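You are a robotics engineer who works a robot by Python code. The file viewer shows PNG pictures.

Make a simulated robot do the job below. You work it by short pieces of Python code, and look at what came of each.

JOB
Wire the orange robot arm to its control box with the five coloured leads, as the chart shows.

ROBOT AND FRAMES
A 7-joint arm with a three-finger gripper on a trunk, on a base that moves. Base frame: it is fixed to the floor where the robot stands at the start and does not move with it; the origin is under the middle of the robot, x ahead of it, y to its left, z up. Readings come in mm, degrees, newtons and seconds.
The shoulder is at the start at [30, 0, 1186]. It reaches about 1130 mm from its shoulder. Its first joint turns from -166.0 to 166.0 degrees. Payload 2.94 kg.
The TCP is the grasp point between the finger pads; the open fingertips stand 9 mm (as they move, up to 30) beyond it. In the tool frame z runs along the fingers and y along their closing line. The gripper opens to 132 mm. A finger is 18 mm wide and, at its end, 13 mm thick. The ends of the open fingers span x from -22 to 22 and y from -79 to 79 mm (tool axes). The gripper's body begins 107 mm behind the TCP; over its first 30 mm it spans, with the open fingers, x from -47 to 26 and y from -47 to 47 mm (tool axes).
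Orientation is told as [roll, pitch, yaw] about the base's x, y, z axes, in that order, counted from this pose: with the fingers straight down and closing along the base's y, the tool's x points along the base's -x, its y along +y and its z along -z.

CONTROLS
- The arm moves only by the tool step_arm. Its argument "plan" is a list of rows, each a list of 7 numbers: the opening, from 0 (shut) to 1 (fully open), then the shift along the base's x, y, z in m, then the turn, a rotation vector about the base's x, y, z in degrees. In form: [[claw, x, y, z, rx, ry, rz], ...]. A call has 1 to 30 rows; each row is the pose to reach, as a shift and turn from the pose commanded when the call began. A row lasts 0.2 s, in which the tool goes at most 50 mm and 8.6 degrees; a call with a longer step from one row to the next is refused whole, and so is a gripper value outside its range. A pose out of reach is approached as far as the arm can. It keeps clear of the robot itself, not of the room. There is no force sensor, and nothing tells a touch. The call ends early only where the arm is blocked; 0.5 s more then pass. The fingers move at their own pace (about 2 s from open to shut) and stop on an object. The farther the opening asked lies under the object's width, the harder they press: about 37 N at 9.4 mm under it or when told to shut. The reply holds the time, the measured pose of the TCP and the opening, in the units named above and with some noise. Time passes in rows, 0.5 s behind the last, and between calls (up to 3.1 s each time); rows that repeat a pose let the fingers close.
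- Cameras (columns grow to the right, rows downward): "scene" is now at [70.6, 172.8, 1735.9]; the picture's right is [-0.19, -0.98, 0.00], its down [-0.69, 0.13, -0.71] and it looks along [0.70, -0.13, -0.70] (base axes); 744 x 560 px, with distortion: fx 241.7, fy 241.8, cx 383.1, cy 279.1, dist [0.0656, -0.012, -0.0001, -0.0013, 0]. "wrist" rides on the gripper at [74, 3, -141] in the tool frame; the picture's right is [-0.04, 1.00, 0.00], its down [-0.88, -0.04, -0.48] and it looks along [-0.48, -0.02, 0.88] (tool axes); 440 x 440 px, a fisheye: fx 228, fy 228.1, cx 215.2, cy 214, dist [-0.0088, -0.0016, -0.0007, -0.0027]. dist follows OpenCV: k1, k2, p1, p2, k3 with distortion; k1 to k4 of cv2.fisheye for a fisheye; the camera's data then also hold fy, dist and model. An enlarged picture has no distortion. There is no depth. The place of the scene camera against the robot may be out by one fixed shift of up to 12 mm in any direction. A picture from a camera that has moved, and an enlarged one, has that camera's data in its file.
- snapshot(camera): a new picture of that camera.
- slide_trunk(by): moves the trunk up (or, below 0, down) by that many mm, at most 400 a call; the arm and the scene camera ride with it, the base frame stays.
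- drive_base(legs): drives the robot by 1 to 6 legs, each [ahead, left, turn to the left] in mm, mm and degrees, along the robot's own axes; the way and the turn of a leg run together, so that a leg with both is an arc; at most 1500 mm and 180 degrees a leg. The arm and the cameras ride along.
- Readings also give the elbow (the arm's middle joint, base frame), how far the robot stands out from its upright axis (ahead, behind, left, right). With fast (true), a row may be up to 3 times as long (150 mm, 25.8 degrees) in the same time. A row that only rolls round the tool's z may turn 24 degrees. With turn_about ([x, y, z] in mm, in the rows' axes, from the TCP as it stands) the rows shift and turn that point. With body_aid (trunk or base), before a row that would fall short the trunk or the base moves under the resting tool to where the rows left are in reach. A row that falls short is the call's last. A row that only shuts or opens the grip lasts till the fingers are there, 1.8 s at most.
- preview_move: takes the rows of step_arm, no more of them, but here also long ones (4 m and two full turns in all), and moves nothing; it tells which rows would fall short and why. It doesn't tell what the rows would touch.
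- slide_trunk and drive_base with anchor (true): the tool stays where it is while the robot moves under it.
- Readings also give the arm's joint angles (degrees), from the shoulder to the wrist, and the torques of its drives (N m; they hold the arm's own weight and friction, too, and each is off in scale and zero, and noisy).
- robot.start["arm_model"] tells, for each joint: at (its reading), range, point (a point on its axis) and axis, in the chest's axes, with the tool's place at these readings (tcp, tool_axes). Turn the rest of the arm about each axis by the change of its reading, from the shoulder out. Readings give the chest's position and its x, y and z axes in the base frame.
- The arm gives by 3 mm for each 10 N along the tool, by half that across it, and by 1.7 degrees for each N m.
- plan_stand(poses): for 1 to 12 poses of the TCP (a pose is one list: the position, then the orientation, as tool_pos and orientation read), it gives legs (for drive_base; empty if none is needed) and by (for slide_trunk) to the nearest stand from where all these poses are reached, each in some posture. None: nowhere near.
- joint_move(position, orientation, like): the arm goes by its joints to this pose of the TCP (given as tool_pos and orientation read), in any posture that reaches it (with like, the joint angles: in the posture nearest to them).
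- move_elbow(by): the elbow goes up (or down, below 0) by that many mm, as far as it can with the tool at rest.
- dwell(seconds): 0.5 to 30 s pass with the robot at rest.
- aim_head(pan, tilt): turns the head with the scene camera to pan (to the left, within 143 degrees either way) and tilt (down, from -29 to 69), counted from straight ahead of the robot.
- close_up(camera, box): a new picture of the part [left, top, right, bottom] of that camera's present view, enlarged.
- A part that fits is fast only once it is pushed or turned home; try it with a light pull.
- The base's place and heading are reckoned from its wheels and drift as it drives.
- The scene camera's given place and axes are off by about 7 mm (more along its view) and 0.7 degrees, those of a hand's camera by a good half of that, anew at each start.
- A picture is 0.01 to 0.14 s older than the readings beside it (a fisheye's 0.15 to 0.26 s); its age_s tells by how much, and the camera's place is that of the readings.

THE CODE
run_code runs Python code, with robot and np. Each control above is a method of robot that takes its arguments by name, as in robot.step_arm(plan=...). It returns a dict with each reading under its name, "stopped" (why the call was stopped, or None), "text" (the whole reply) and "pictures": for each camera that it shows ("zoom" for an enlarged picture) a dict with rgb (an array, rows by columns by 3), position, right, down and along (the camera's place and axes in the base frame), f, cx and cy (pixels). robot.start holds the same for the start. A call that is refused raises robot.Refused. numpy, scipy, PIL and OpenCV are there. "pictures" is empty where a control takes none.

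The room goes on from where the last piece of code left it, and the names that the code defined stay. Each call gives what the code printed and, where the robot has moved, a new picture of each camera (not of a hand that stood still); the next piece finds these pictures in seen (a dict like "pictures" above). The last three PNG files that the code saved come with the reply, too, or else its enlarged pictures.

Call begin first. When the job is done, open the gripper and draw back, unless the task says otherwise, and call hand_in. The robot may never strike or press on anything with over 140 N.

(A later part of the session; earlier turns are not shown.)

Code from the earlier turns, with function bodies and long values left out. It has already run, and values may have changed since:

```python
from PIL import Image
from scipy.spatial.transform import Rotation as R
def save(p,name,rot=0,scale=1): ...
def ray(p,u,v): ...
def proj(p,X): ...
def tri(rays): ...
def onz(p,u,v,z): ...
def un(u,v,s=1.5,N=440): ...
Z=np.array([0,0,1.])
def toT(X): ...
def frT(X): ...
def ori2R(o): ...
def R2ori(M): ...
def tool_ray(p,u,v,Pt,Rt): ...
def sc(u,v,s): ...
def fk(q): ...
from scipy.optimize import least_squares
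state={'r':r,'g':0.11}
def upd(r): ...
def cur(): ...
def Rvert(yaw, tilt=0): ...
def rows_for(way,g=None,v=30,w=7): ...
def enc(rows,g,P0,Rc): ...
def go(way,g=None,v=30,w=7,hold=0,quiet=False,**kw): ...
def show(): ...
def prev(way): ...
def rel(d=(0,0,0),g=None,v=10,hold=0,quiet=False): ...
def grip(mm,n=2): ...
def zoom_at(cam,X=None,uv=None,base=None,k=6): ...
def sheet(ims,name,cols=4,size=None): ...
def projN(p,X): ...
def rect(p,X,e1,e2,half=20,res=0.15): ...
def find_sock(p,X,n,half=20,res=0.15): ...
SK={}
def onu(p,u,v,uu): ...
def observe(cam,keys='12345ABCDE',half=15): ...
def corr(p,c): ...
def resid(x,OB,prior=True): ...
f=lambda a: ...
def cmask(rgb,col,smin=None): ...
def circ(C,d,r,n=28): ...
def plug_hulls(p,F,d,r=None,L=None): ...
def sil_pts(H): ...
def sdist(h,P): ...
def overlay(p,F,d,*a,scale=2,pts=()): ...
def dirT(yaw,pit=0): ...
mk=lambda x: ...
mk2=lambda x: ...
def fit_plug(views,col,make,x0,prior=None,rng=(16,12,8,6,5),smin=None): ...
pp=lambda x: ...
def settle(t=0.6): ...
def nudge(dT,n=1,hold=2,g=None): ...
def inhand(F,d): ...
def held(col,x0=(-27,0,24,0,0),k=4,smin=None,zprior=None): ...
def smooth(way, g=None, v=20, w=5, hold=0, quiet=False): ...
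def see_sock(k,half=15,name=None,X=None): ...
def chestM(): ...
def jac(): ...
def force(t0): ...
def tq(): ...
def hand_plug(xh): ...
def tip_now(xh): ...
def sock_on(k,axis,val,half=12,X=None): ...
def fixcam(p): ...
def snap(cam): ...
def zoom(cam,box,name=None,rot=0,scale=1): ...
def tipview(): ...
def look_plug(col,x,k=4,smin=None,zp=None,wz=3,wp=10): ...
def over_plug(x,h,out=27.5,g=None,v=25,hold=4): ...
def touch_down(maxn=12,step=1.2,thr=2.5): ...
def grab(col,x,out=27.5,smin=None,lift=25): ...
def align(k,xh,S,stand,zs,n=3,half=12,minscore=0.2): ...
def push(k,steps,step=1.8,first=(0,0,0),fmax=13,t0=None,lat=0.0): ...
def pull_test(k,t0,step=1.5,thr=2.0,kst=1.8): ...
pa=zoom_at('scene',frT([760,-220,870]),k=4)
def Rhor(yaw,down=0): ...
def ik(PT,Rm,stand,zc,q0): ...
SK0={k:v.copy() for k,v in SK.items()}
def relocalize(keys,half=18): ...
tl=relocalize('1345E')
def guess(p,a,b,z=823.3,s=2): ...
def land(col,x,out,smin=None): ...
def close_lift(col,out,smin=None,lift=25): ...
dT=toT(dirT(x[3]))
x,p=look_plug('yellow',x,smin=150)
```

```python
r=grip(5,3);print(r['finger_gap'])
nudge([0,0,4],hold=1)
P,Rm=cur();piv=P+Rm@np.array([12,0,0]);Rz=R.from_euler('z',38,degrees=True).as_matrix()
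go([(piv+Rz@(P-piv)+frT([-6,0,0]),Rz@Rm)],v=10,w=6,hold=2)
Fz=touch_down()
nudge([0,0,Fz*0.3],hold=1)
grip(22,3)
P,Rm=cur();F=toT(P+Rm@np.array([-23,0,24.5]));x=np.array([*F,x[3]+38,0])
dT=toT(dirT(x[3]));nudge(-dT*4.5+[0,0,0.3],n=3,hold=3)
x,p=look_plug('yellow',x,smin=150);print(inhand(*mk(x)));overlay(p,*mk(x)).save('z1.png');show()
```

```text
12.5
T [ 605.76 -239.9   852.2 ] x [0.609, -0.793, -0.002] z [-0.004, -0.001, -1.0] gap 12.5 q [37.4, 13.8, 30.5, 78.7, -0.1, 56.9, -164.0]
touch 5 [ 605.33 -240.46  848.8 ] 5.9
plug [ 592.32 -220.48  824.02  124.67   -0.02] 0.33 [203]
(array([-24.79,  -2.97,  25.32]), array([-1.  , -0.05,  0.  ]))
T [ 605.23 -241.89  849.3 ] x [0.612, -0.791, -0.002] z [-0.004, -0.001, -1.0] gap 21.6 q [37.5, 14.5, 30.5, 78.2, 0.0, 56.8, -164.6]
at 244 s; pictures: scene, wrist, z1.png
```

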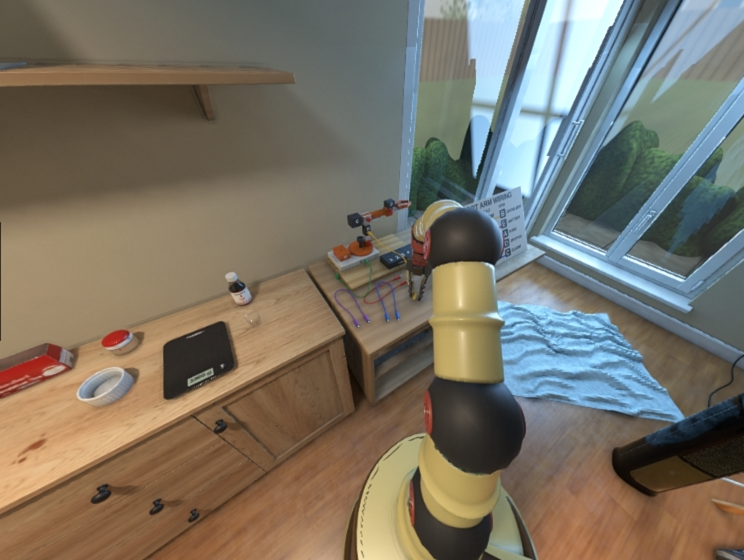

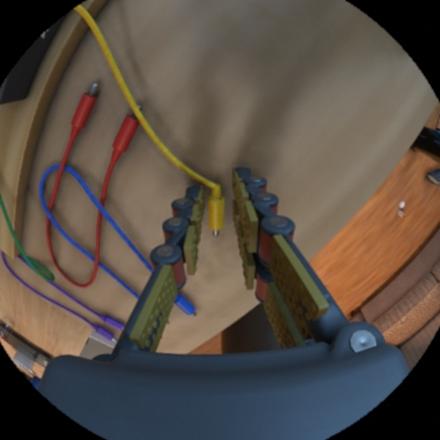

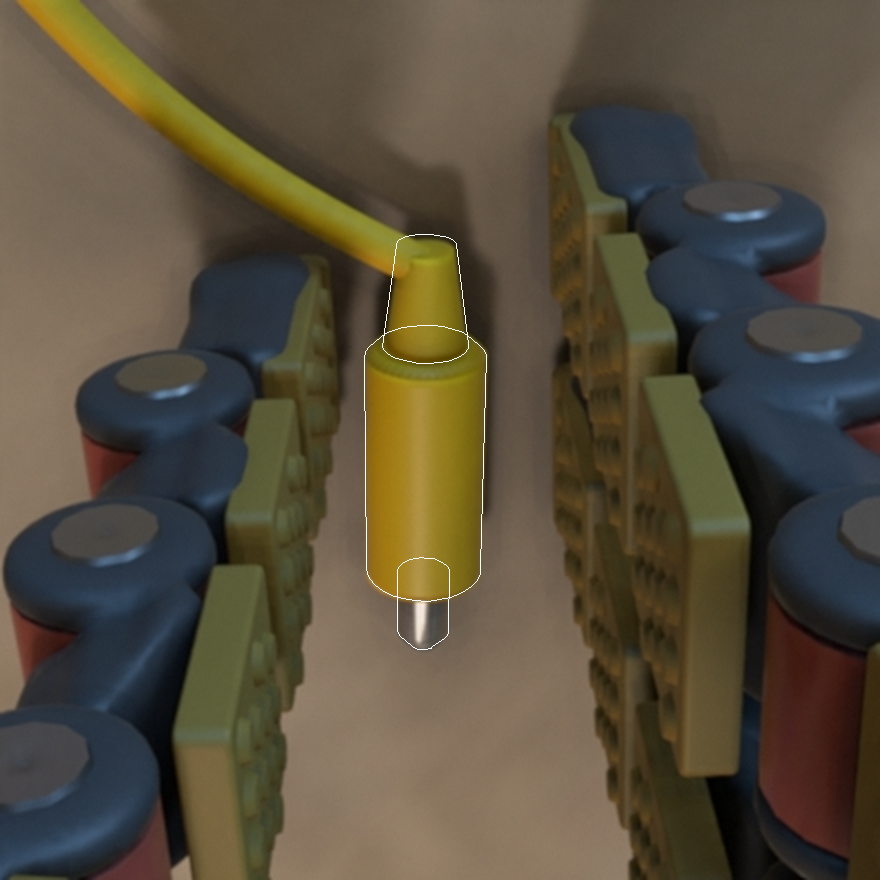

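```python
P,Rm=cur();nudge(toT(Rm@np.array([1.7,-1.5,0])),hold=2)
xh=close_lift('yellow',26,150)
```

```text
gap 11.1
gap 11.1
held [-27.97  -0.65  25.02  -2.     1.56] 0.9 [144]
at 248 s; pictures: scene, wrist, z1.png
```

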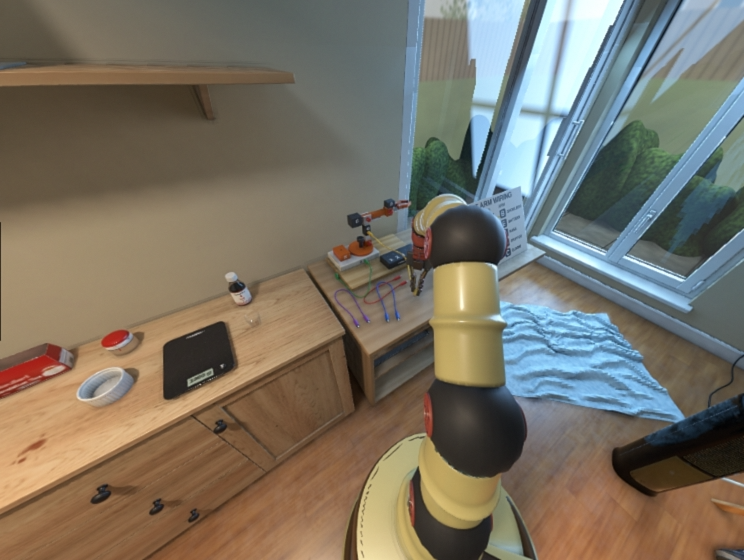

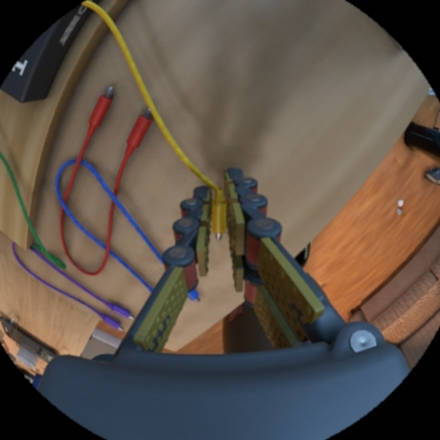

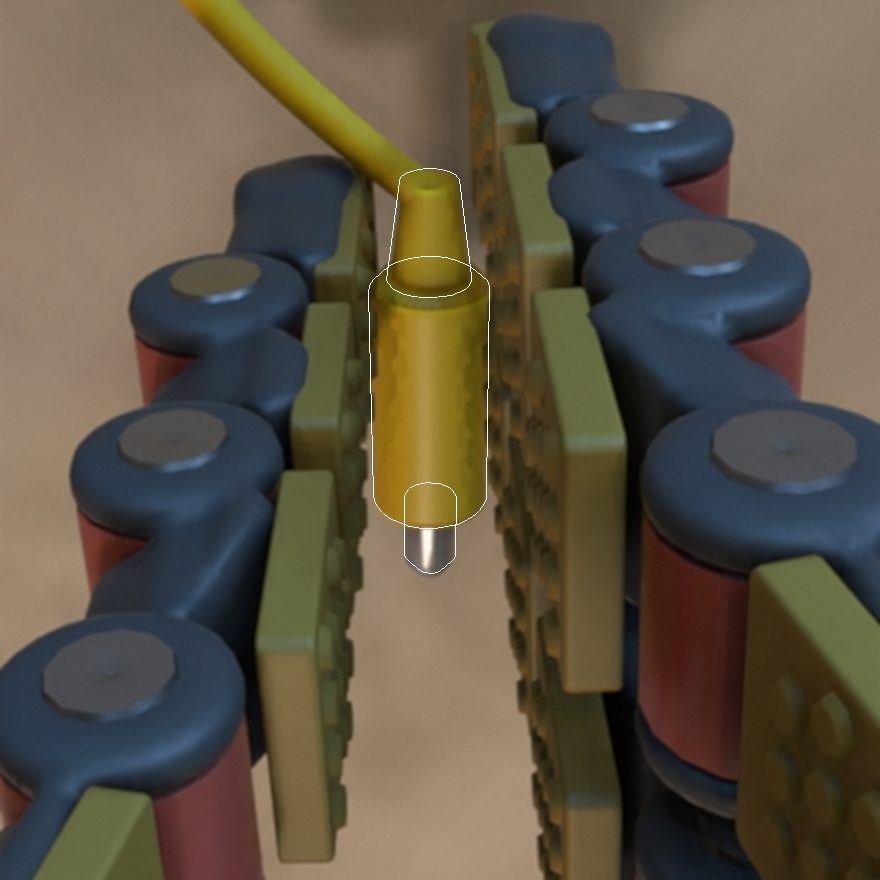

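```python
def Rins(xh,yaw=0,down=0):
    # tool pose that puts the held plug's axis straight down
    Rm=Rhor(yaw,down);F,d=hand_plug([*xh[:3],xh[3],0]);a=np.cross(d,[-1,0,0])
    return Rm@R.from_rotvec(a).as_matrix()
RI=Rins(xh,0,2);print(toT(RI@hand_plug(xh)[1]))
way=[(frT([660,-250,980]),Rvert(125)),(frT([720,-270,1070]),Rhor(-10,45)),(frT([770,-290,1090]),RI)]
prev(way)
smooth(way,v=20,w=6,hold=4)
pa=zoom_at('scene',frT([800,-260,950]),k=4);save(pa,'z2.png',0,1.3)
```

```text
[-0.01  0.   -1.  ]
would fall short: row 2, 3, 4, 5 (row 2: joint 7 at its end (1 is at the shoulder); short by 24.0 mm and 14.0 degrees; another posture of the arm reaches the last pose; with body_aid the robot looks for a place from which the rows are in reach)
time_s: 251.1
tool_pos: [716.7, 102.8, 1006.7]
orientation: [-3.5, 12.6, 165.6]
finger_gap: 11.1
joint angles: [35.7, 8.7, 28.9, 64.0, 2.1, 65.2, -172.8]
joint torques: [0.87, -30.79, -27.1, -10.81, -0.08, -0.54, -0.08]
elbow: [242.4, 141.0, 1313.3]
out of reach, approached as far as the arm can: row 12 (row 12: joint 7 at its end (1 is at the shoulder); short by 10.0 mm and 6.0 degrees)
joints allow a turn about the tool's z of: [340.0, 0.0]
trunk travel left (down, up): [-27.0, 513.0]
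robot x, y, heading: [12.6, 151.4, 29.6]
stands out: [629.0, 292.0, 270.0, 449.0]
chest position: [17.7, 151.0, 940.0]
chest axes: [[0.8698, 0.4933, -0.0042], [-0.4933, 0.8698, 0.0018], [0.0045, 0.0005, 1.0]]
head pan, tilt: [-34.9, 42.0]
Traceback (most recent call last):
  File "code53", line 9, in <module>
    smooth(way,v=20,w=6,hold=4)
    ~~~~~~^^^^^^^^^^^^^^^^^^^^^
  File "code29", line 14, in smooth
    return go(pts,g,v=49,w=8.5,hold=hold,quiet=quiet)
  File "code9", line 35, in go
    print(r['text']);raise Exception('short')
                     ^^^^^^^^^^^^^^^^^^^^^^^^
Exception: short
at 251 s; pictures: scene, wrist
```

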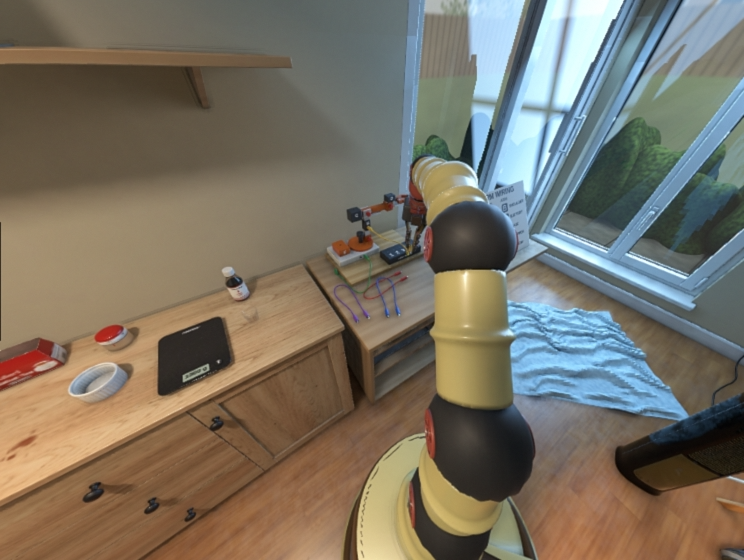

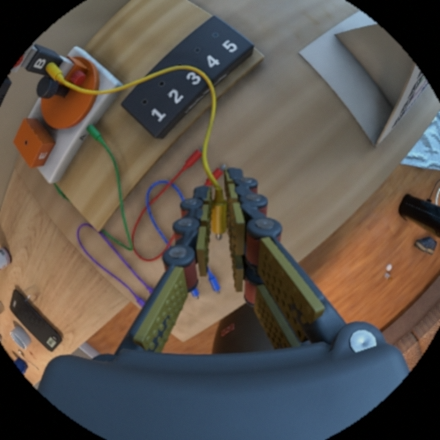

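```python
def ik_here(P,Rm,q0):
    c,M=chestM();Pt_=M.T@(P-c);Rt_=M.T@Rm
    def res(q):
        p,Rq,_=fk(q);return np.r_[(p-Pt_)/5,np.degrees(R.from_matrix(Rq@Rt_.T).as_rotvec()),(q[2]-0.33*q[3])*0.05]
    s=least_squares(res,q0);return s.x,np.linalg.norm(s.fun[:6])
def jpath(Ps,Rm,q0,n=6):
    # TCP along the waypoints Ps, orientation as a straight joint move would give it
    qa=np.array(state['r']['joint angles'],float);qb,e=ik_here(Ps[-1],Rm,q0);print('goal q',qb.round(0),round(e,2))
    c,M=chestM();pts=np.array([cur()[0]]+list(Ps));cum=np.r_[0,np.cumsum(np.linalg.norm(np.diff(pts,axis=0),axis=1)+1e-6)];cum/=cum[-1]
    way=[]
    for s_ in np.arange(1,n+1)/n:
        way.append((np.array([np.interp(s_,cum,pts[:,i]) for i in range(3)]),M@fk(qa+(qb-qa)*s_)[1]))
    way[-1]=(way[-1][0],Rm);return way
def ok(way):
    P0,Rc=cur();rows,g=rows_for(way,None,150,35);t=robot.preview_move(plan=enc(rows,g,P0,Rc))['text']
    if 'every row is in reach' not in t: print(t);return False
    return True
def safe(way,**kw):
    if not ok(way): raise Exception('preview failed')
    return smooth(way,**kw)
QF=[43,28,27,85,134,65,22]
way=jpath([frT([720,-270,1070]),frT([770,-290,1090])],RI,QF)
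for P,Rm in way: print(toT(P),toT(Rm[:,2]),toT(Rm[:,0]))
safe(way,v=20,w=6,hold=4)
pa=zoom_at('scene',frT([800,-260,950]),k=4);save(pa,'z2.png',0,1.3)
```

```text
goal q [ 48.  10.  29.  88. 117.  55.  44.] 0.0
[ 689.88 -259.48 1025.06] [ 0.36  0.14 -0.92] [ 0.06 -0.99 -0.13]
[ 702.18 -263.78 1043.41] [ 0.53  0.31 -0.79] [-0.54 -0.6  -0.59]
[ 714.48 -268.07 1061.77] [ 0.7   0.39 -0.6 ] [-0.71  0.26 -0.66]
[ 730.81 -274.32 1074.32] [ 0.85  0.35 -0.39] [-0.43  0.89 -0.14]
[ 750.41 -282.16 1082.16] [ 0.96  0.22 -0.19] [-0.05  0.78  0.62]
[ 770. -290. 1090.] [ 1.    0.   -0.03] [0.03 0.03 1.  ]
would fall short: row 8, 9, 10, 11, 12 (row 8: joint 4, 7 at its end (1 is at the shoulder); short by 6.0 mm and 156.0 degrees; another posture of the arm reaches the last pose; with body_aid the robot looks for a place from which the rows are in reach)
Traceback (most recent call last):
  File "code54", line 25, in <module>
    safe(way,v=20,w=6,hold=4)
    ~~~~^^^^^^^^^^^^^^^^^^^^^
  File "code54", line 20, in safe
    if not ok(way): raise Exception('preview failed')
                    ^^^^^^^^^^^^^^^^^^^^^^^^^^^^^^^^^
Exception: preview failed
at 251 s; pictures: scene, wrist
```

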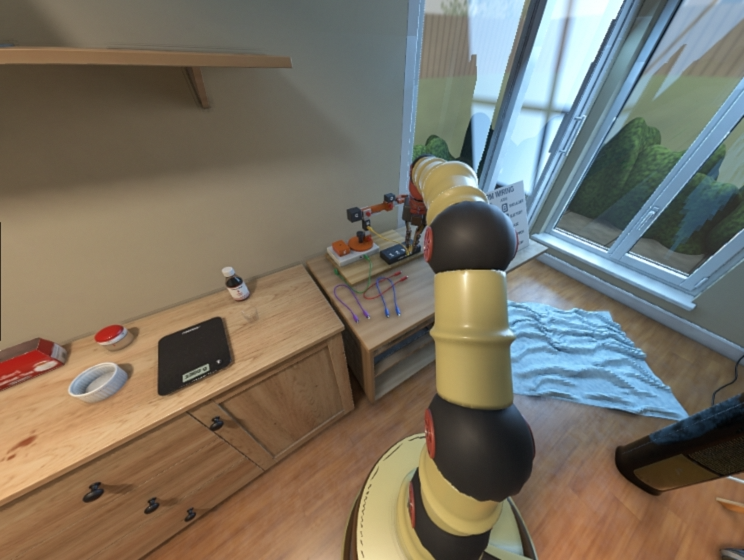

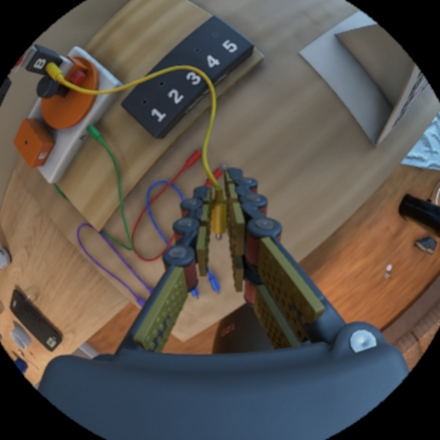

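```python
QN=[43,28,27,85,-50,-62,-150]
def jcheck(P,Rm,q0):
    qa=np.array(state['r']['joint angles'],float);qb,e=ik_here(P,Rm,q0);print('goal q',qb.round(0),round(e,2))
    c,M=chestM()
    for s_ in np.linspace(0,1,7):
        p,Rq,pts=fk(qa+(qb-qa)*s_);print(toT(c+M@p),toT(M@Rq[:,2]),toT(M@Rq[:,0]),'wrist',toT(c+M@pts[5]))
    return qb
qb=jcheck(frT([740,-270,1030]),RI,QN)
```

```text
goal q [  48.    9.   31.   95.  -58.  -60. -145.] 0.0
[ 674.5  -256.91 1009.55] [ 0.21 -0.1  -0.97] [ 0.71 -0.67  0.22] wrist [ 619.32 -229.79 1270.41]
[ 688.77 -342.97  994.55] [ 0.32 -0.36 -0.87] [ 0.63 -0.61  0.49] wrist [ 602.16 -245.45 1228.68]
[ 705.76 -401.37  998.57] [ 0.46 -0.54 -0.71] [ 0.55 -0.45  0.7 ] wrist [ 581.5  -257.85 1187.75]
[ 727.09 -422.63 1010.78] [ 0.63 -0.58 -0.51] [ 0.47 -0.24  0.85] wrist [ 557.71 -266.71 1147.99]
[ 747.14 -403.92 1021.73] [ 0.81 -0.49 -0.33] [ 0.34 -0.06  0.94] wrist [ 531.24 -271.79 1109.77]
[ 755.22 -349.42 1027.31] [ 0.94 -0.29 -0.17] [0.19 0.04 0.98] wrist [ 502.54 -272.94 1073.45]
[ 739.94 -269.96 1029.97] [ 1.   -0.   -0.03] [0.03 0.03 1.  ] wrist [ 472.11 -270.08 1039.36]
at 251 s; pictures: none, as the robot has not moved
```

```python
go([(frT([690,-190,1010]),Rvert(125))],v=20,w=5,hold=1)
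def jmove(P,Rm,q0):
    qb=jcheck(P,Rm,q0)
    upd(robot.joint_move(position=[float(a) for a in P],orientation=[float(a) for a in R2ori(Rm)],like=[float(a) for a in qb]));show()
jmove(frT([740,-200,1030]),RI,QN)
settle()
pa=zoom_at('scene',frT([800,-220,950]),k=4);save(pa,'z2.png',0,1.3)
```

```text
T [ 687.77 -189.93 1009.9 ] x [0.572, -0.82, 0.005] z [0.006, -0.002, -1.0] gap 11.1 q [29.7, 15.3, 24.3, 59.0, 0.1, 80.6, -154.0]
goal q [  43.    3.   34.  102.  -52.  -59. -150.] 0.0
[ 684.9  -191.09 1012.7 ] [ 0.01 -0.   -1.  ] [ 0.57 -0.82  0.01] wrist [ 681.57 -190.26 1280.68]
[ 708.43 -274.19  983.5 ] [ 0.19 -0.26 -0.95] [ 0.55 -0.77  0.32] wrist [ 656.67 -204.23 1236.98]
[ 729.84 -334.22  977.71] [ 0.38 -0.45 -0.81] [ 0.53 -0.61  0.59] wrist [ 626.95 -213.74 1193.88]
[ 750.65 -357.92  986.18] [ 0.59 -0.52 -0.62] [ 0.48 -0.39  0.79] wrist [ 592.98 -218.38 1151.99]
[ 766.01 -339.86  999.84] [ 0.79 -0.46 -0.42] [ 0.38 -0.18  0.91] wrist [ 555.38 -217.79 1111.91]
[ 766.03 -283.33 1014.03] [ 0.94 -0.27 -0.22] [ 0.23 -0.02  0.97] wrist [ 514.86 -211.74 1074.2 ]
[ 740.01 -200.01 1030.02] [ 1.   -0.   -0.03] [0.03 0.03 1.  ] wrist [ 472.17 -200.12 1039.39]
Traceback (most recent call last):
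  File "code56", line 6, in <module>
    jmove(frT([740,-200,1030]),RI,QN)
    ~~~~~^^^^^^^^^^^^^^^^^^^^^^^^^^^^
  File "code56", line 5, in jmove
    upd(robot.joint_move(position=[float(a) for a in P],orientation=[float(a) for a in R2ori(Rm)],like=[float(a) for a in qb]));show()
        ~~~~~~~~~~~~~~~~^^^^^^^^^^^^^^^^^^^^^^^^^^^^^^^^^^^^^^^^^^^^^^^^^^^^^^^^^^^^^^^^^^^^^^^^^^^^^^^^^^^^^^^^^^^^^^^^^^^^^^
Refused: it found no way there; nothing moved
at 253 s; pictures: scene, wrist
```

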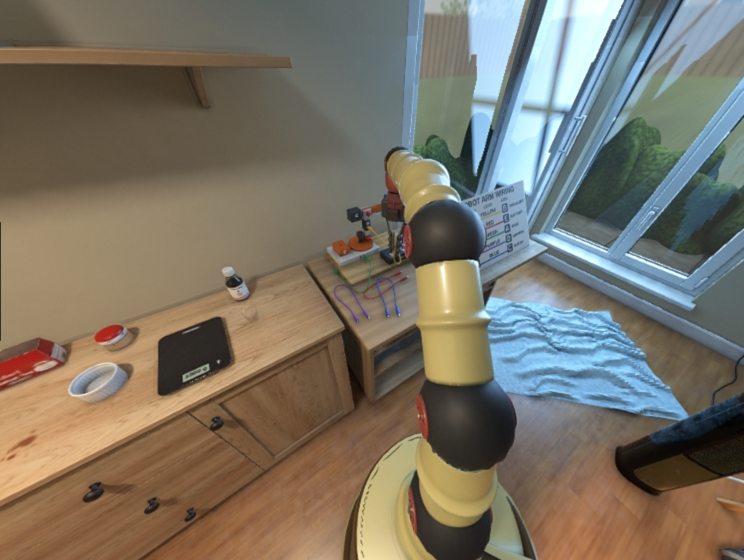

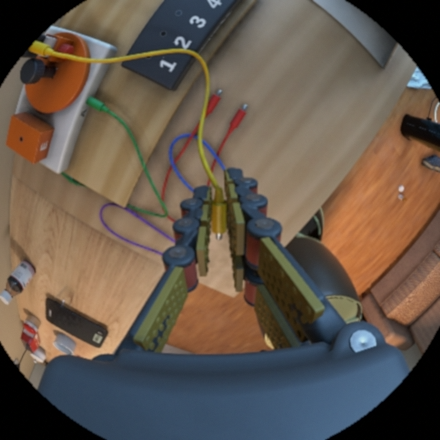

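```python
def ik_wrist(P,qw,q0):
    # arm joints that put the TCP at P with the given three wrist joints
    c,M=chestM();Pt_=M.T@(P-c)
    s=least_squares(lambda a:np.r_[(fk(np.r_[a,qw])[0]-Pt_)/5,(a[2]-0.33*a[3])*0.05],q0[:4]);q=np.r_[s.x,qw]
    return q,M@fk(q)[1]
def wpath(segs):
    # segs: (TCP, wrist joints, n); both run linearly
    q=np.array(state['r']['joint angles'],float);P0=cur()[0];w0=q[4:].copy();way=[]
    for P,w1,n in segs:
        for s_ in np.arange(1,n+1)/n:
            Pi=P0+(P-P0)*s_;q,Rm=ik_wrist(Pi,w0+(np.array(w1)-w0)*s_,q);way.append((Pi,Rm))
        P0,w0=P,np.array(w1,float)
    return way
way=wpath([(frT([720,-260,1030]),[0,-35,-150],5),(frT([740,-240,1030]),[-52,-59,-150],3)]);way[-1]=(way[-1][0],RI)
for P,Rm in way: print(toT(P),toT(Rm[:,2]),toT(Rm[:,0]))
print(ok(way))
```

```text
[ 694.22 -203.94 1013.92] [ 0.27 -0.15 -0.95] [ 0.52 -0.81  0.27]
[ 700.66 -217.96 1017.94] [ 0.49 -0.29 -0.82] [ 0.4  -0.77  0.5 ]
[ 707.11 -231.97 1021.96] [ 0.66 -0.4  -0.63] [ 0.23 -0.7   0.68]
[ 713.55 -245.99 1025.98] [ 0.78 -0.48 -0.41] [ 0.05 -0.6   0.79]
[ 720. -260. 1030.] [ 0.83 -0.53 -0.17] [-0.14 -0.5   0.85]
[ 726.67 -253.33 1030.  ] [ 0.91 -0.41 -0.1 ] [-0.05 -0.32  0.94]
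[ 733.33 -246.67 1030.  ] [ 0.97 -0.24 -0.05] [ 0.01 -0.14  0.99]
[ 740. -240. 1030.] [ 1.    0.   -0.03] [0.03 0.03 1.  ]
True
at 253 s; pictures: scene, wrist
```

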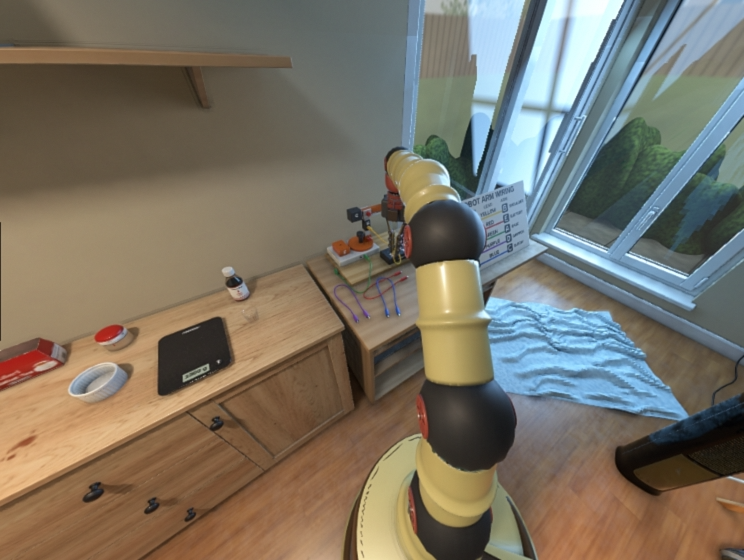

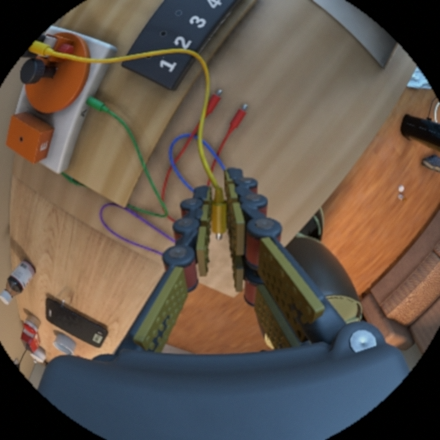

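```python
smooth(way,v=20,w=6,hold=4)
pa=zoom_at('scene',frT([800,-220,950]),k=4);save(pa,'z2.png',0,1.3)
```

```text
T [ 742.23 -240.75 1029.8 ] x [0.036, 0.03, 0.999] z [0.999, -0.004, -0.036] gap 11.1 q [46.3, -9.3, 60.1, 78.3, -59.5, -55.5, -139.8]
at 259 s; pictures: scene, wrist, z2.png
```

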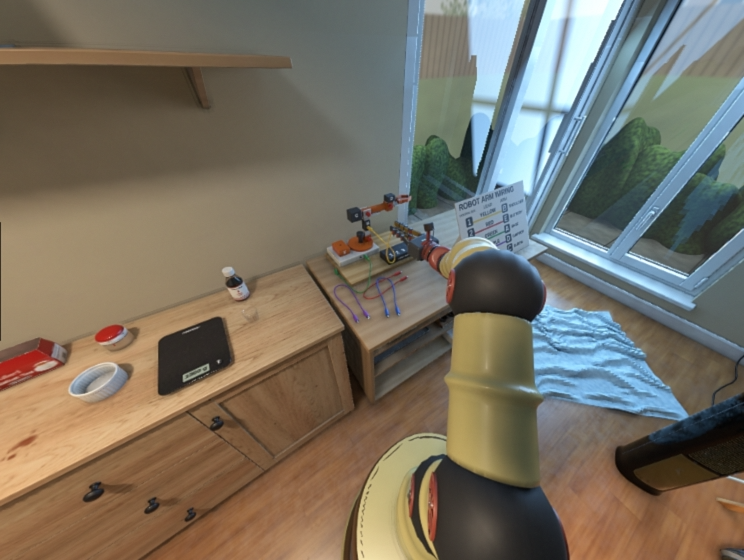

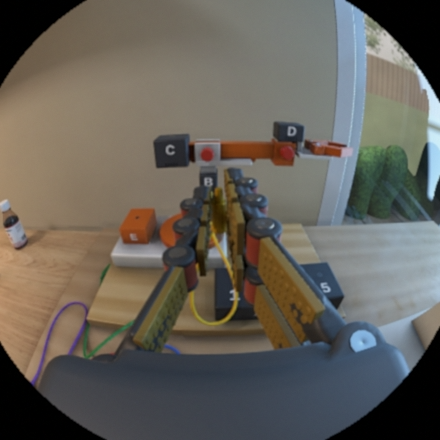

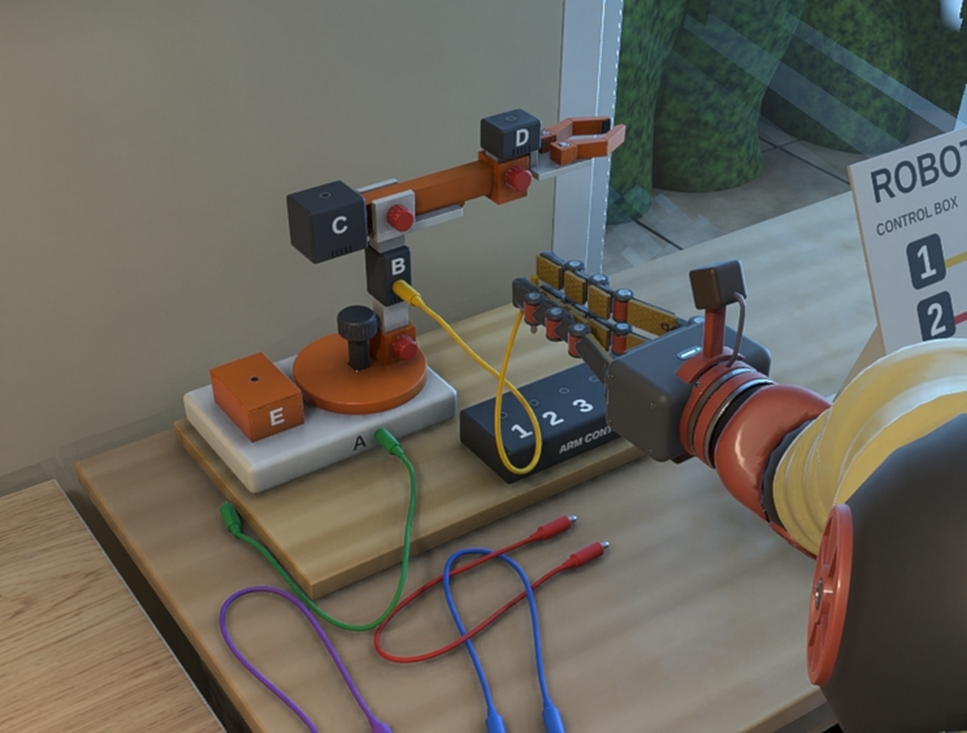

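```python
xh2,ph,mkh=held('yellow',x0=xh,zprior=25,smin=150)
p2=zoom('wrist',[150,190,290,330])
sheet([overlay(ph,*mkh(xh2)),overlay(p2,None,None)],'z1.png',2)
P,Rm=cur();save(zoom_at('scene',P-Z*40,k=6),'z2.png',0,1.4)
```

```text
held [-27.79  -0.25  25.06  -1.2    2.48] 1.04 [120]
at 259 s; pictures: z1.png, z2.png
```

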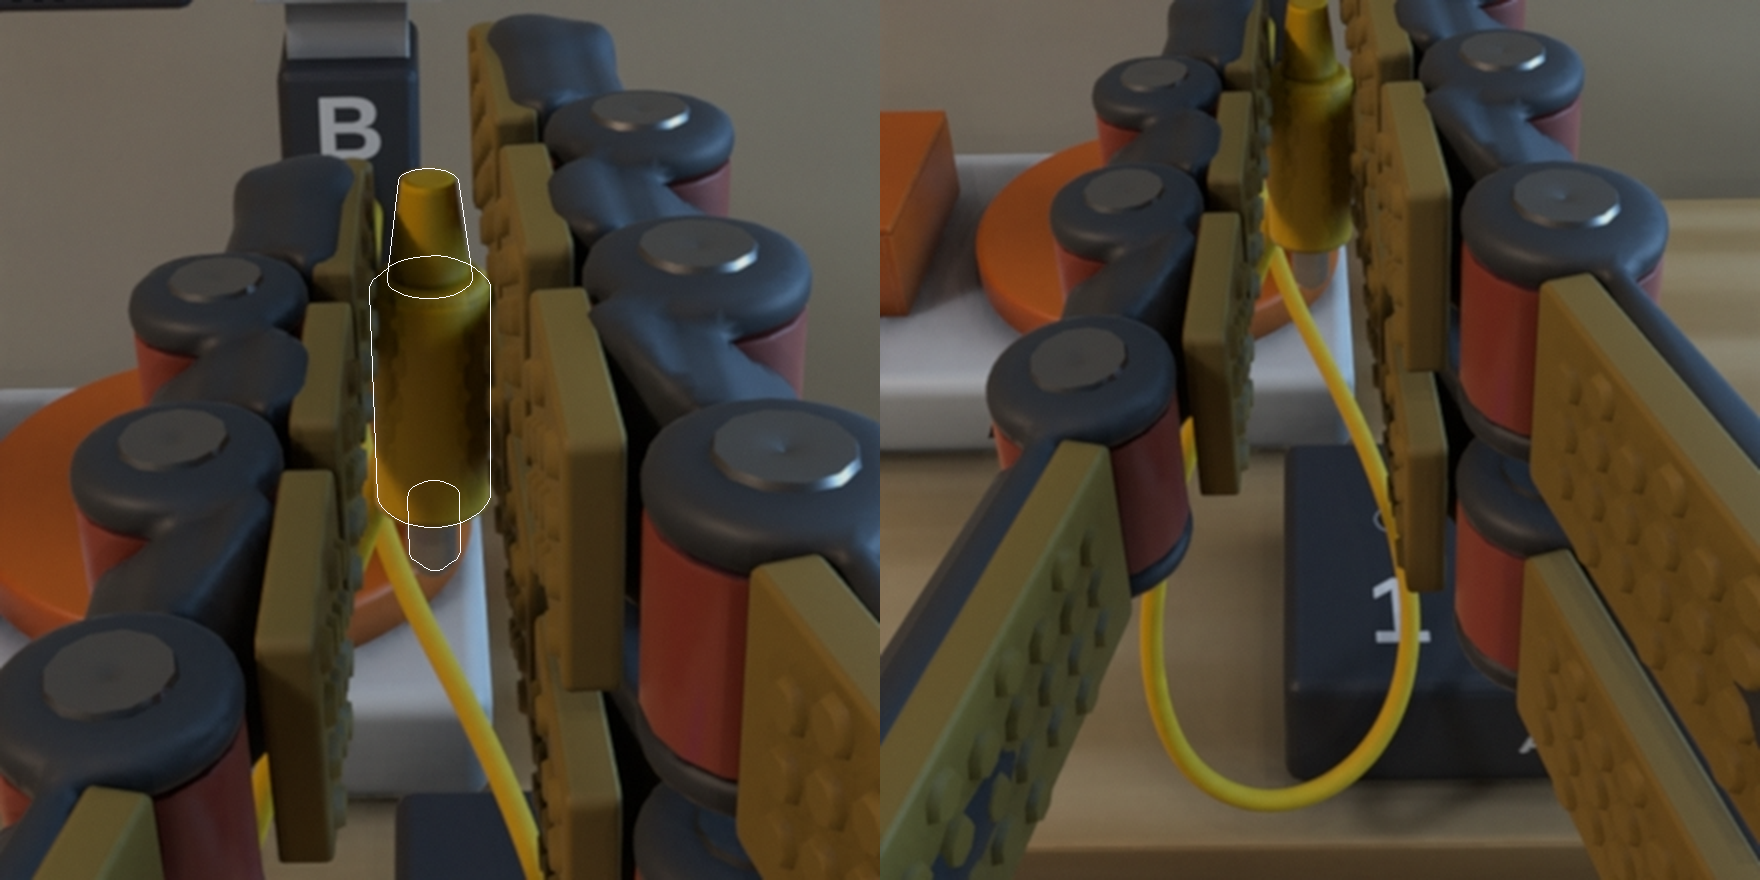

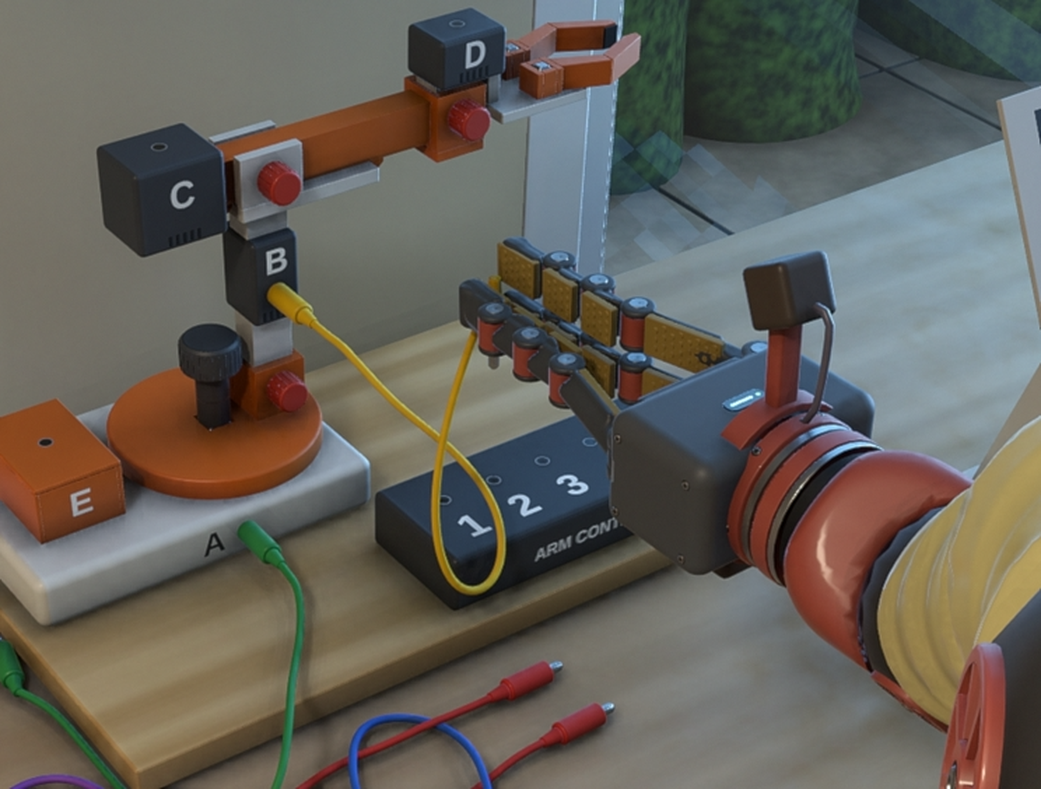

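```python
xh=np.array([-27.9,-0.45,25,-1.6,0]);RI=Rins(xh,0,2);F,d=hand_plug(xh)
def tcp_for(tip,Rm,xh):
    F,d=hand_plug(xh);return tip-Rm@(F+9*d)
safe([(frT([775,-180,1030]),RI),(frT([790,-175,945]),RI),(tcp_for(SK['1']+Z*25,RI,xh),RI)],v=15,hold=5)
S3,s_,p,ra=sock_on('1',Z,SK['1'][2]);print(toT(S3),s_,toT(tip_now(xh)))
P,Rm=cur();overlay(p,P+Rm@F,Rm@d,pts=[S3]).save('z1.png')
save(zoom_at('scene',P,k=6),'z2.png',0,1.4)
```

```text
T [ 800.66 -256.1   936.  ] x [0.039, 0.029, 0.999] z [0.999, 0.003, -0.039] gap 11.1 q [43.3, 4.7, 63.0, 66.9, -54.1, -56.8, -146.5]
[ 828.85 -260.61  872.93] 0.9497774839401245 [ 824.19 -256.4   898.14]
at 264 s; pictures: scene, wrist, z1.png, z2.png
```

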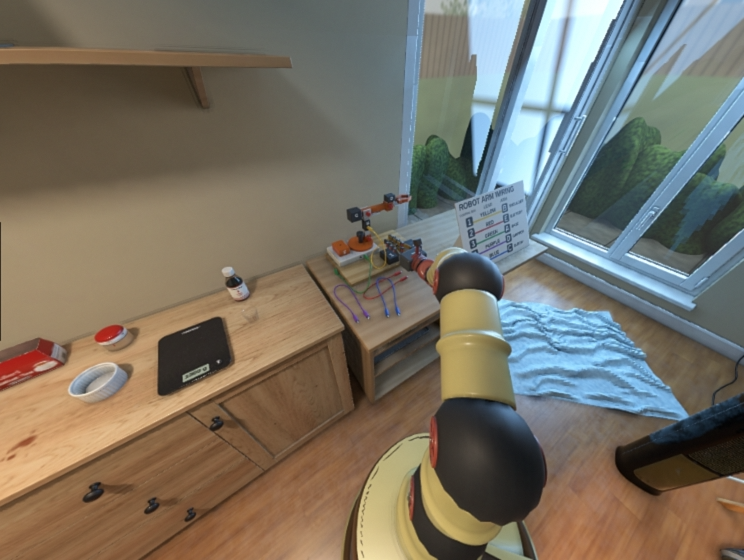

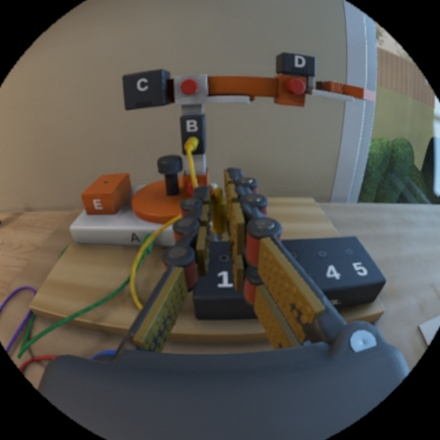

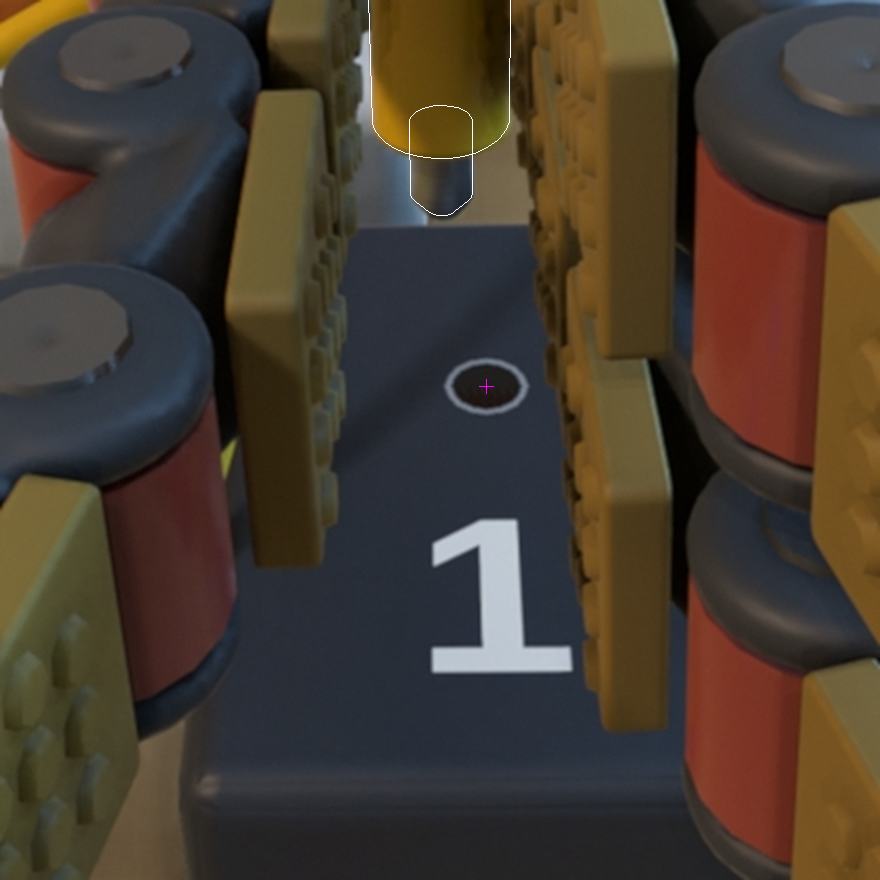

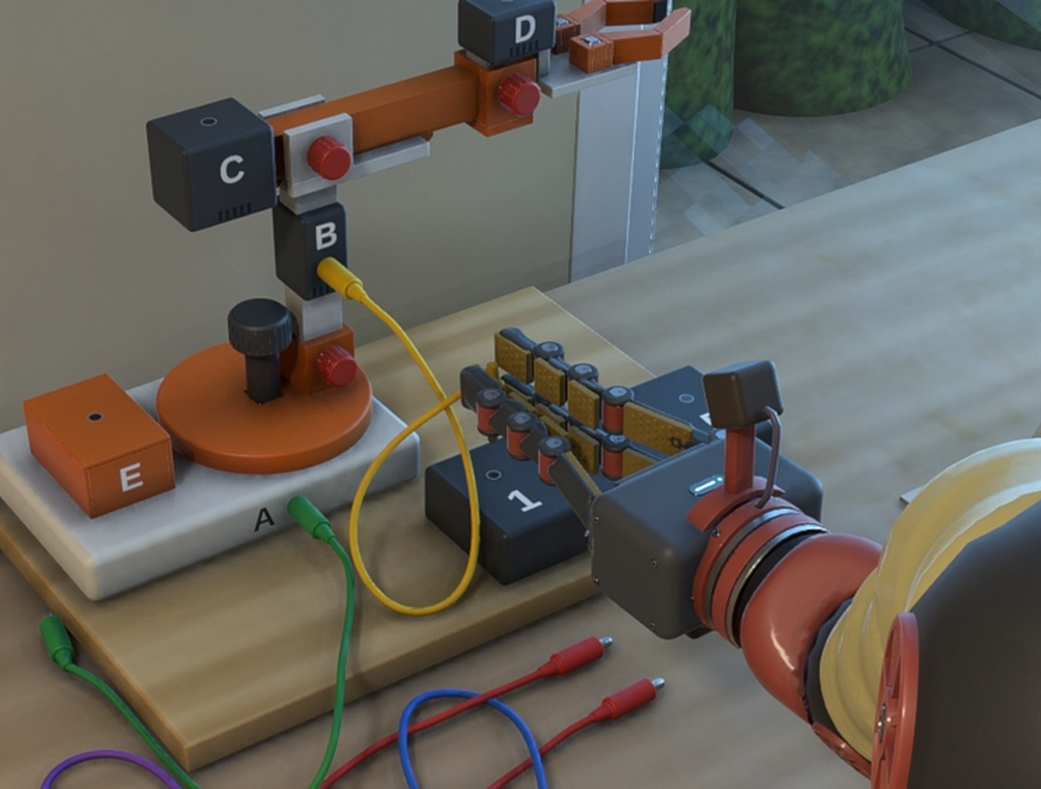

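```python
def local_fit(keys,shift=np.zeros(3),half=14,minscore=0.3,verbose=True):
    rs=[];tiles=[];b=snap('wrist')
    for k in keys:
        X=SK[k]+shift;p=zoom_at('wrist',X,base=b);uv,s_,t=find_sock(p,X,Z,half);tiles.append(t)
        if verbose: print(k,round(s_,2),end='; ')
        if s_>minscore: rs.append((k,ray(p,*uv)))
    c=SK[keys[0]]
    def T(x,X): return c+x[:3]+R.from_rotvec(np.radians(x[3:])).apply(X-c)
    def res(x):
        out=[]
        for k,(o,d) in rs:
            e=T(x,SK[k])-o;out+=list((e-d*(e@d))/0.2)
        return np.r_[out,(x[:3]-shift)/5,x[3:]/0.5]
    s=least_squares(res,np.r_[shift,0,0,0]);cov=np.linalg.inv(s.jac.T@s.jac)
    print('shift',toT(s.x[:3]),'rot',s.x[3:],'sd',np.sqrt(np.diag(cov))[:3],'res',np.abs(s.fun[:-6]).max().round(1))
    return s.x[:3],tiles
sh,tl=local_fit('145E',frT([3,-4,0]))
sheet(tl,'z1.png',4)
```

```text
1 1.0; 4 0.76; 5 0.31; E 0.34; shift [ 2.44 -4.56  1.47] rot [-0.26 -0.21 -0.3 ] sd [0.27 0.16 0.33] res 0.4
at 264 s; pictures: z1.png
```

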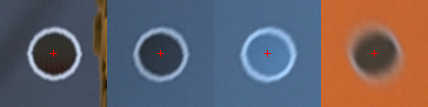

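```python
S1=SK['1']+sh
S1=align('1',xh,S1,5,S1[2])
S3,s_,p,ra=sock_on('1',Z,S1[2],X=S1);e=toT(S3-tip_now(xh));print(toT(S3),s_,e)
t0=push('1',5,step=1.6,first=(e[0],e[1],0),fmax=4)
```

```text
sock [ 827.24 -260.52  874.4 ] 0.9 tip [ 824.19 -256.4   898.14] move [  3.05  -4.12 -18.74]
[ 827.09 -260.37  874.4 ] 0.736039936542511 [-0.63 -0.16 -5.58]
0 [ 802.79 -259.9   916.5 ] F [ 0.16 -0.08  0.01]
1 [ 803.24 -261.17  915.2 ] F [ 0.69 -0.08  0.  ]
2 [ 803.35 -259.29  914.7 ] F [-0.21  0.22 -0.06]
3 [ 803.75 -260.65  913.  ] F [1.06 0.36 0.11]
4 [ 803.91 -261.19  911.1 ] F [0.13 1.39 1.87]
at 269 s; pictures: scene, wrist, z1.png
```

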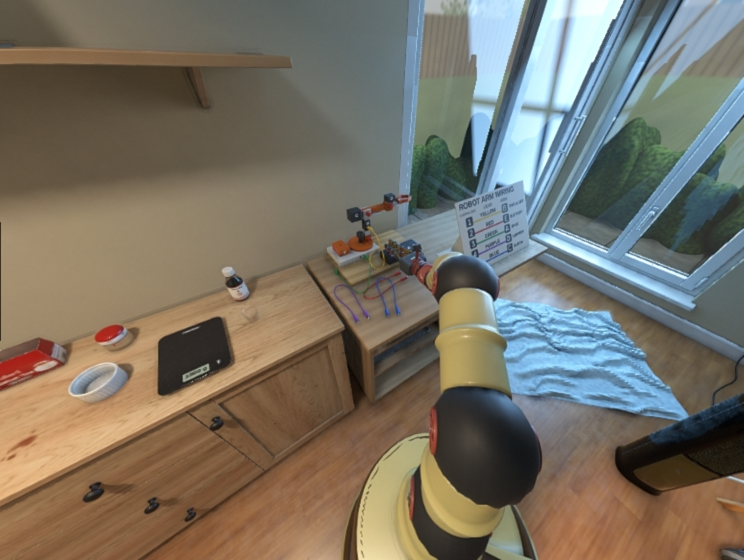

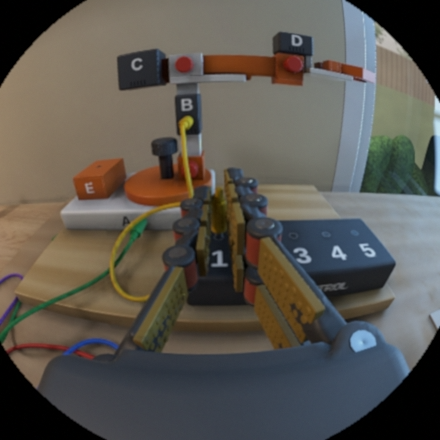

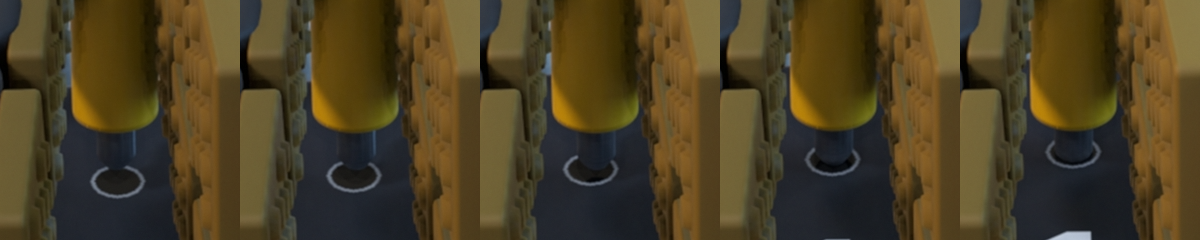

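```python
push('1',12,step=1.6,t0=t0,fmax=13)
```

```text
0 [ 803.64 -261.05  910.  ] F [2.22 0.38 2.92]
1 [ 803.68 -261.18  909.6 ] F [-0.67  1.84  4.01]
2 [ 803.99 -260.21  908.7 ] F [-0.68  1.98  5.73]
3 [ 803.93 -259.49  906.2 ] F [-0.08  2.46  7.27]
4 [ 803.93 -259.49  905.8 ] F [-0.56  2.6   8.85]
5 [ 804.08 -260.26  901.9 ] F [-1.49  1.22  6.72]
6 [ 804.04 -260.12  901.7 ] F [-2.21  0.71  7.98]
7 [ 803.95 -260.08  901.5 ] F [-3.18  0.95 11.4 ]
8 [ 804.   -259.99  901.5 ] F [-3.93  1.31 12.79]
9 [ 803.95 -260.08  901.4 ] F [-2.49  2.39 14.  ]
at 276 s; pictures: scene, wrist, z1.png
```

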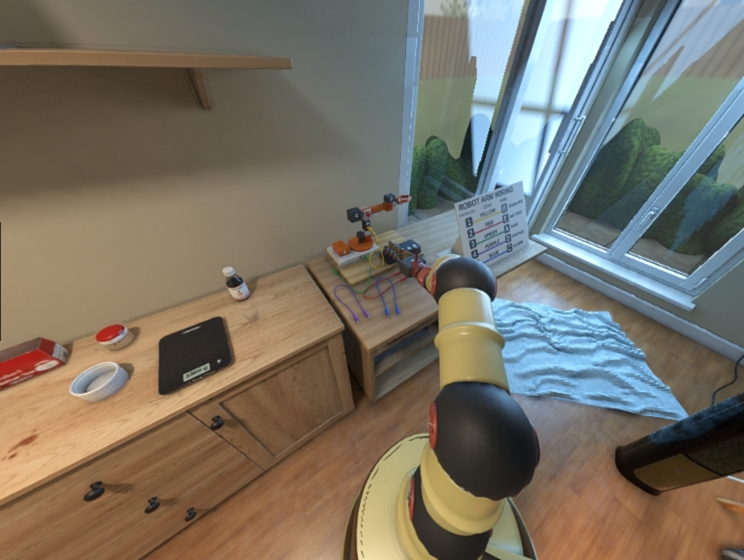

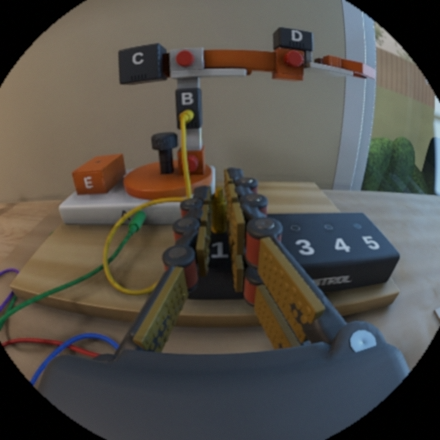

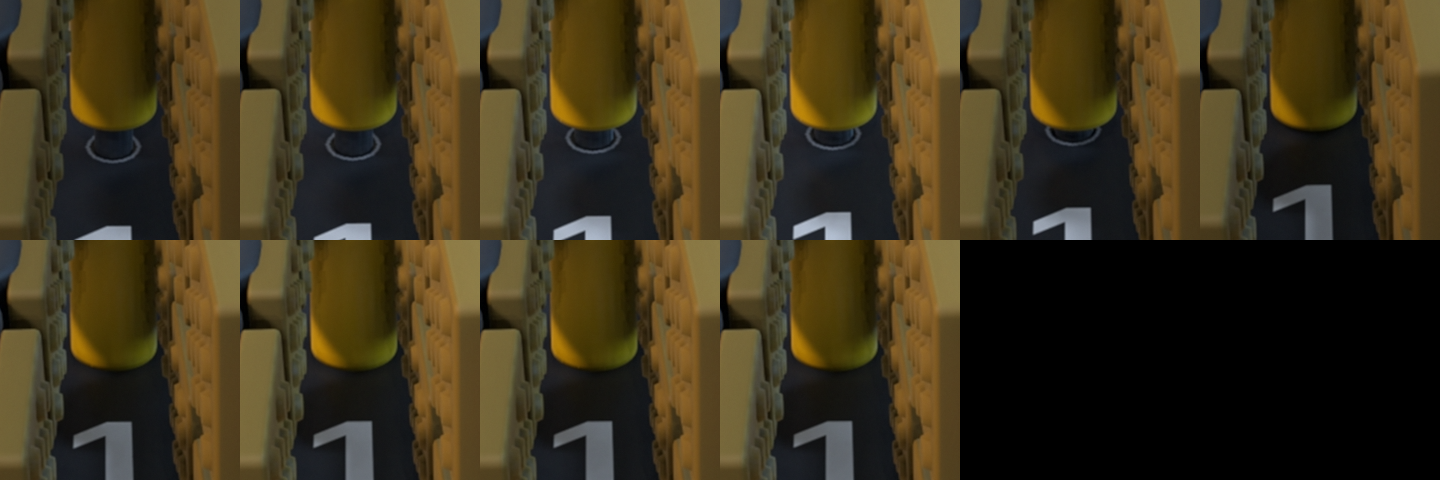

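```python
pull_test('1',t0,step=1.3,thr=1.5,kst=1.4)
grip(19,3)
nudge([-25,0,2],n=3,hold=0);nudge([-35,0,35],n=3,hold=0,g=50/132);nudge([0,0,40],n=2,hold=4)
show()
save(zoom('wrist',[100,80,340,320]),'z1.png',0,2)
save(zoom_at('scene',SK['1'],k=5),'z2.png',0,1.4)
```

```text
pull 2.9 N, moved 0.5
left [-2.22 -0.38  1.74] moved 0.4
T [ 743.34 -260.31  980.8 ] x [0.036, 0.03, 0.999] z [0.999, 0.003, -0.036] gap 49.6 q [47.9, -4.3, 62.9, 74.3, -59.2, -58.7, -142.9]
at 287 s; pictures: scene, wrist, z1.png, z2.png
```

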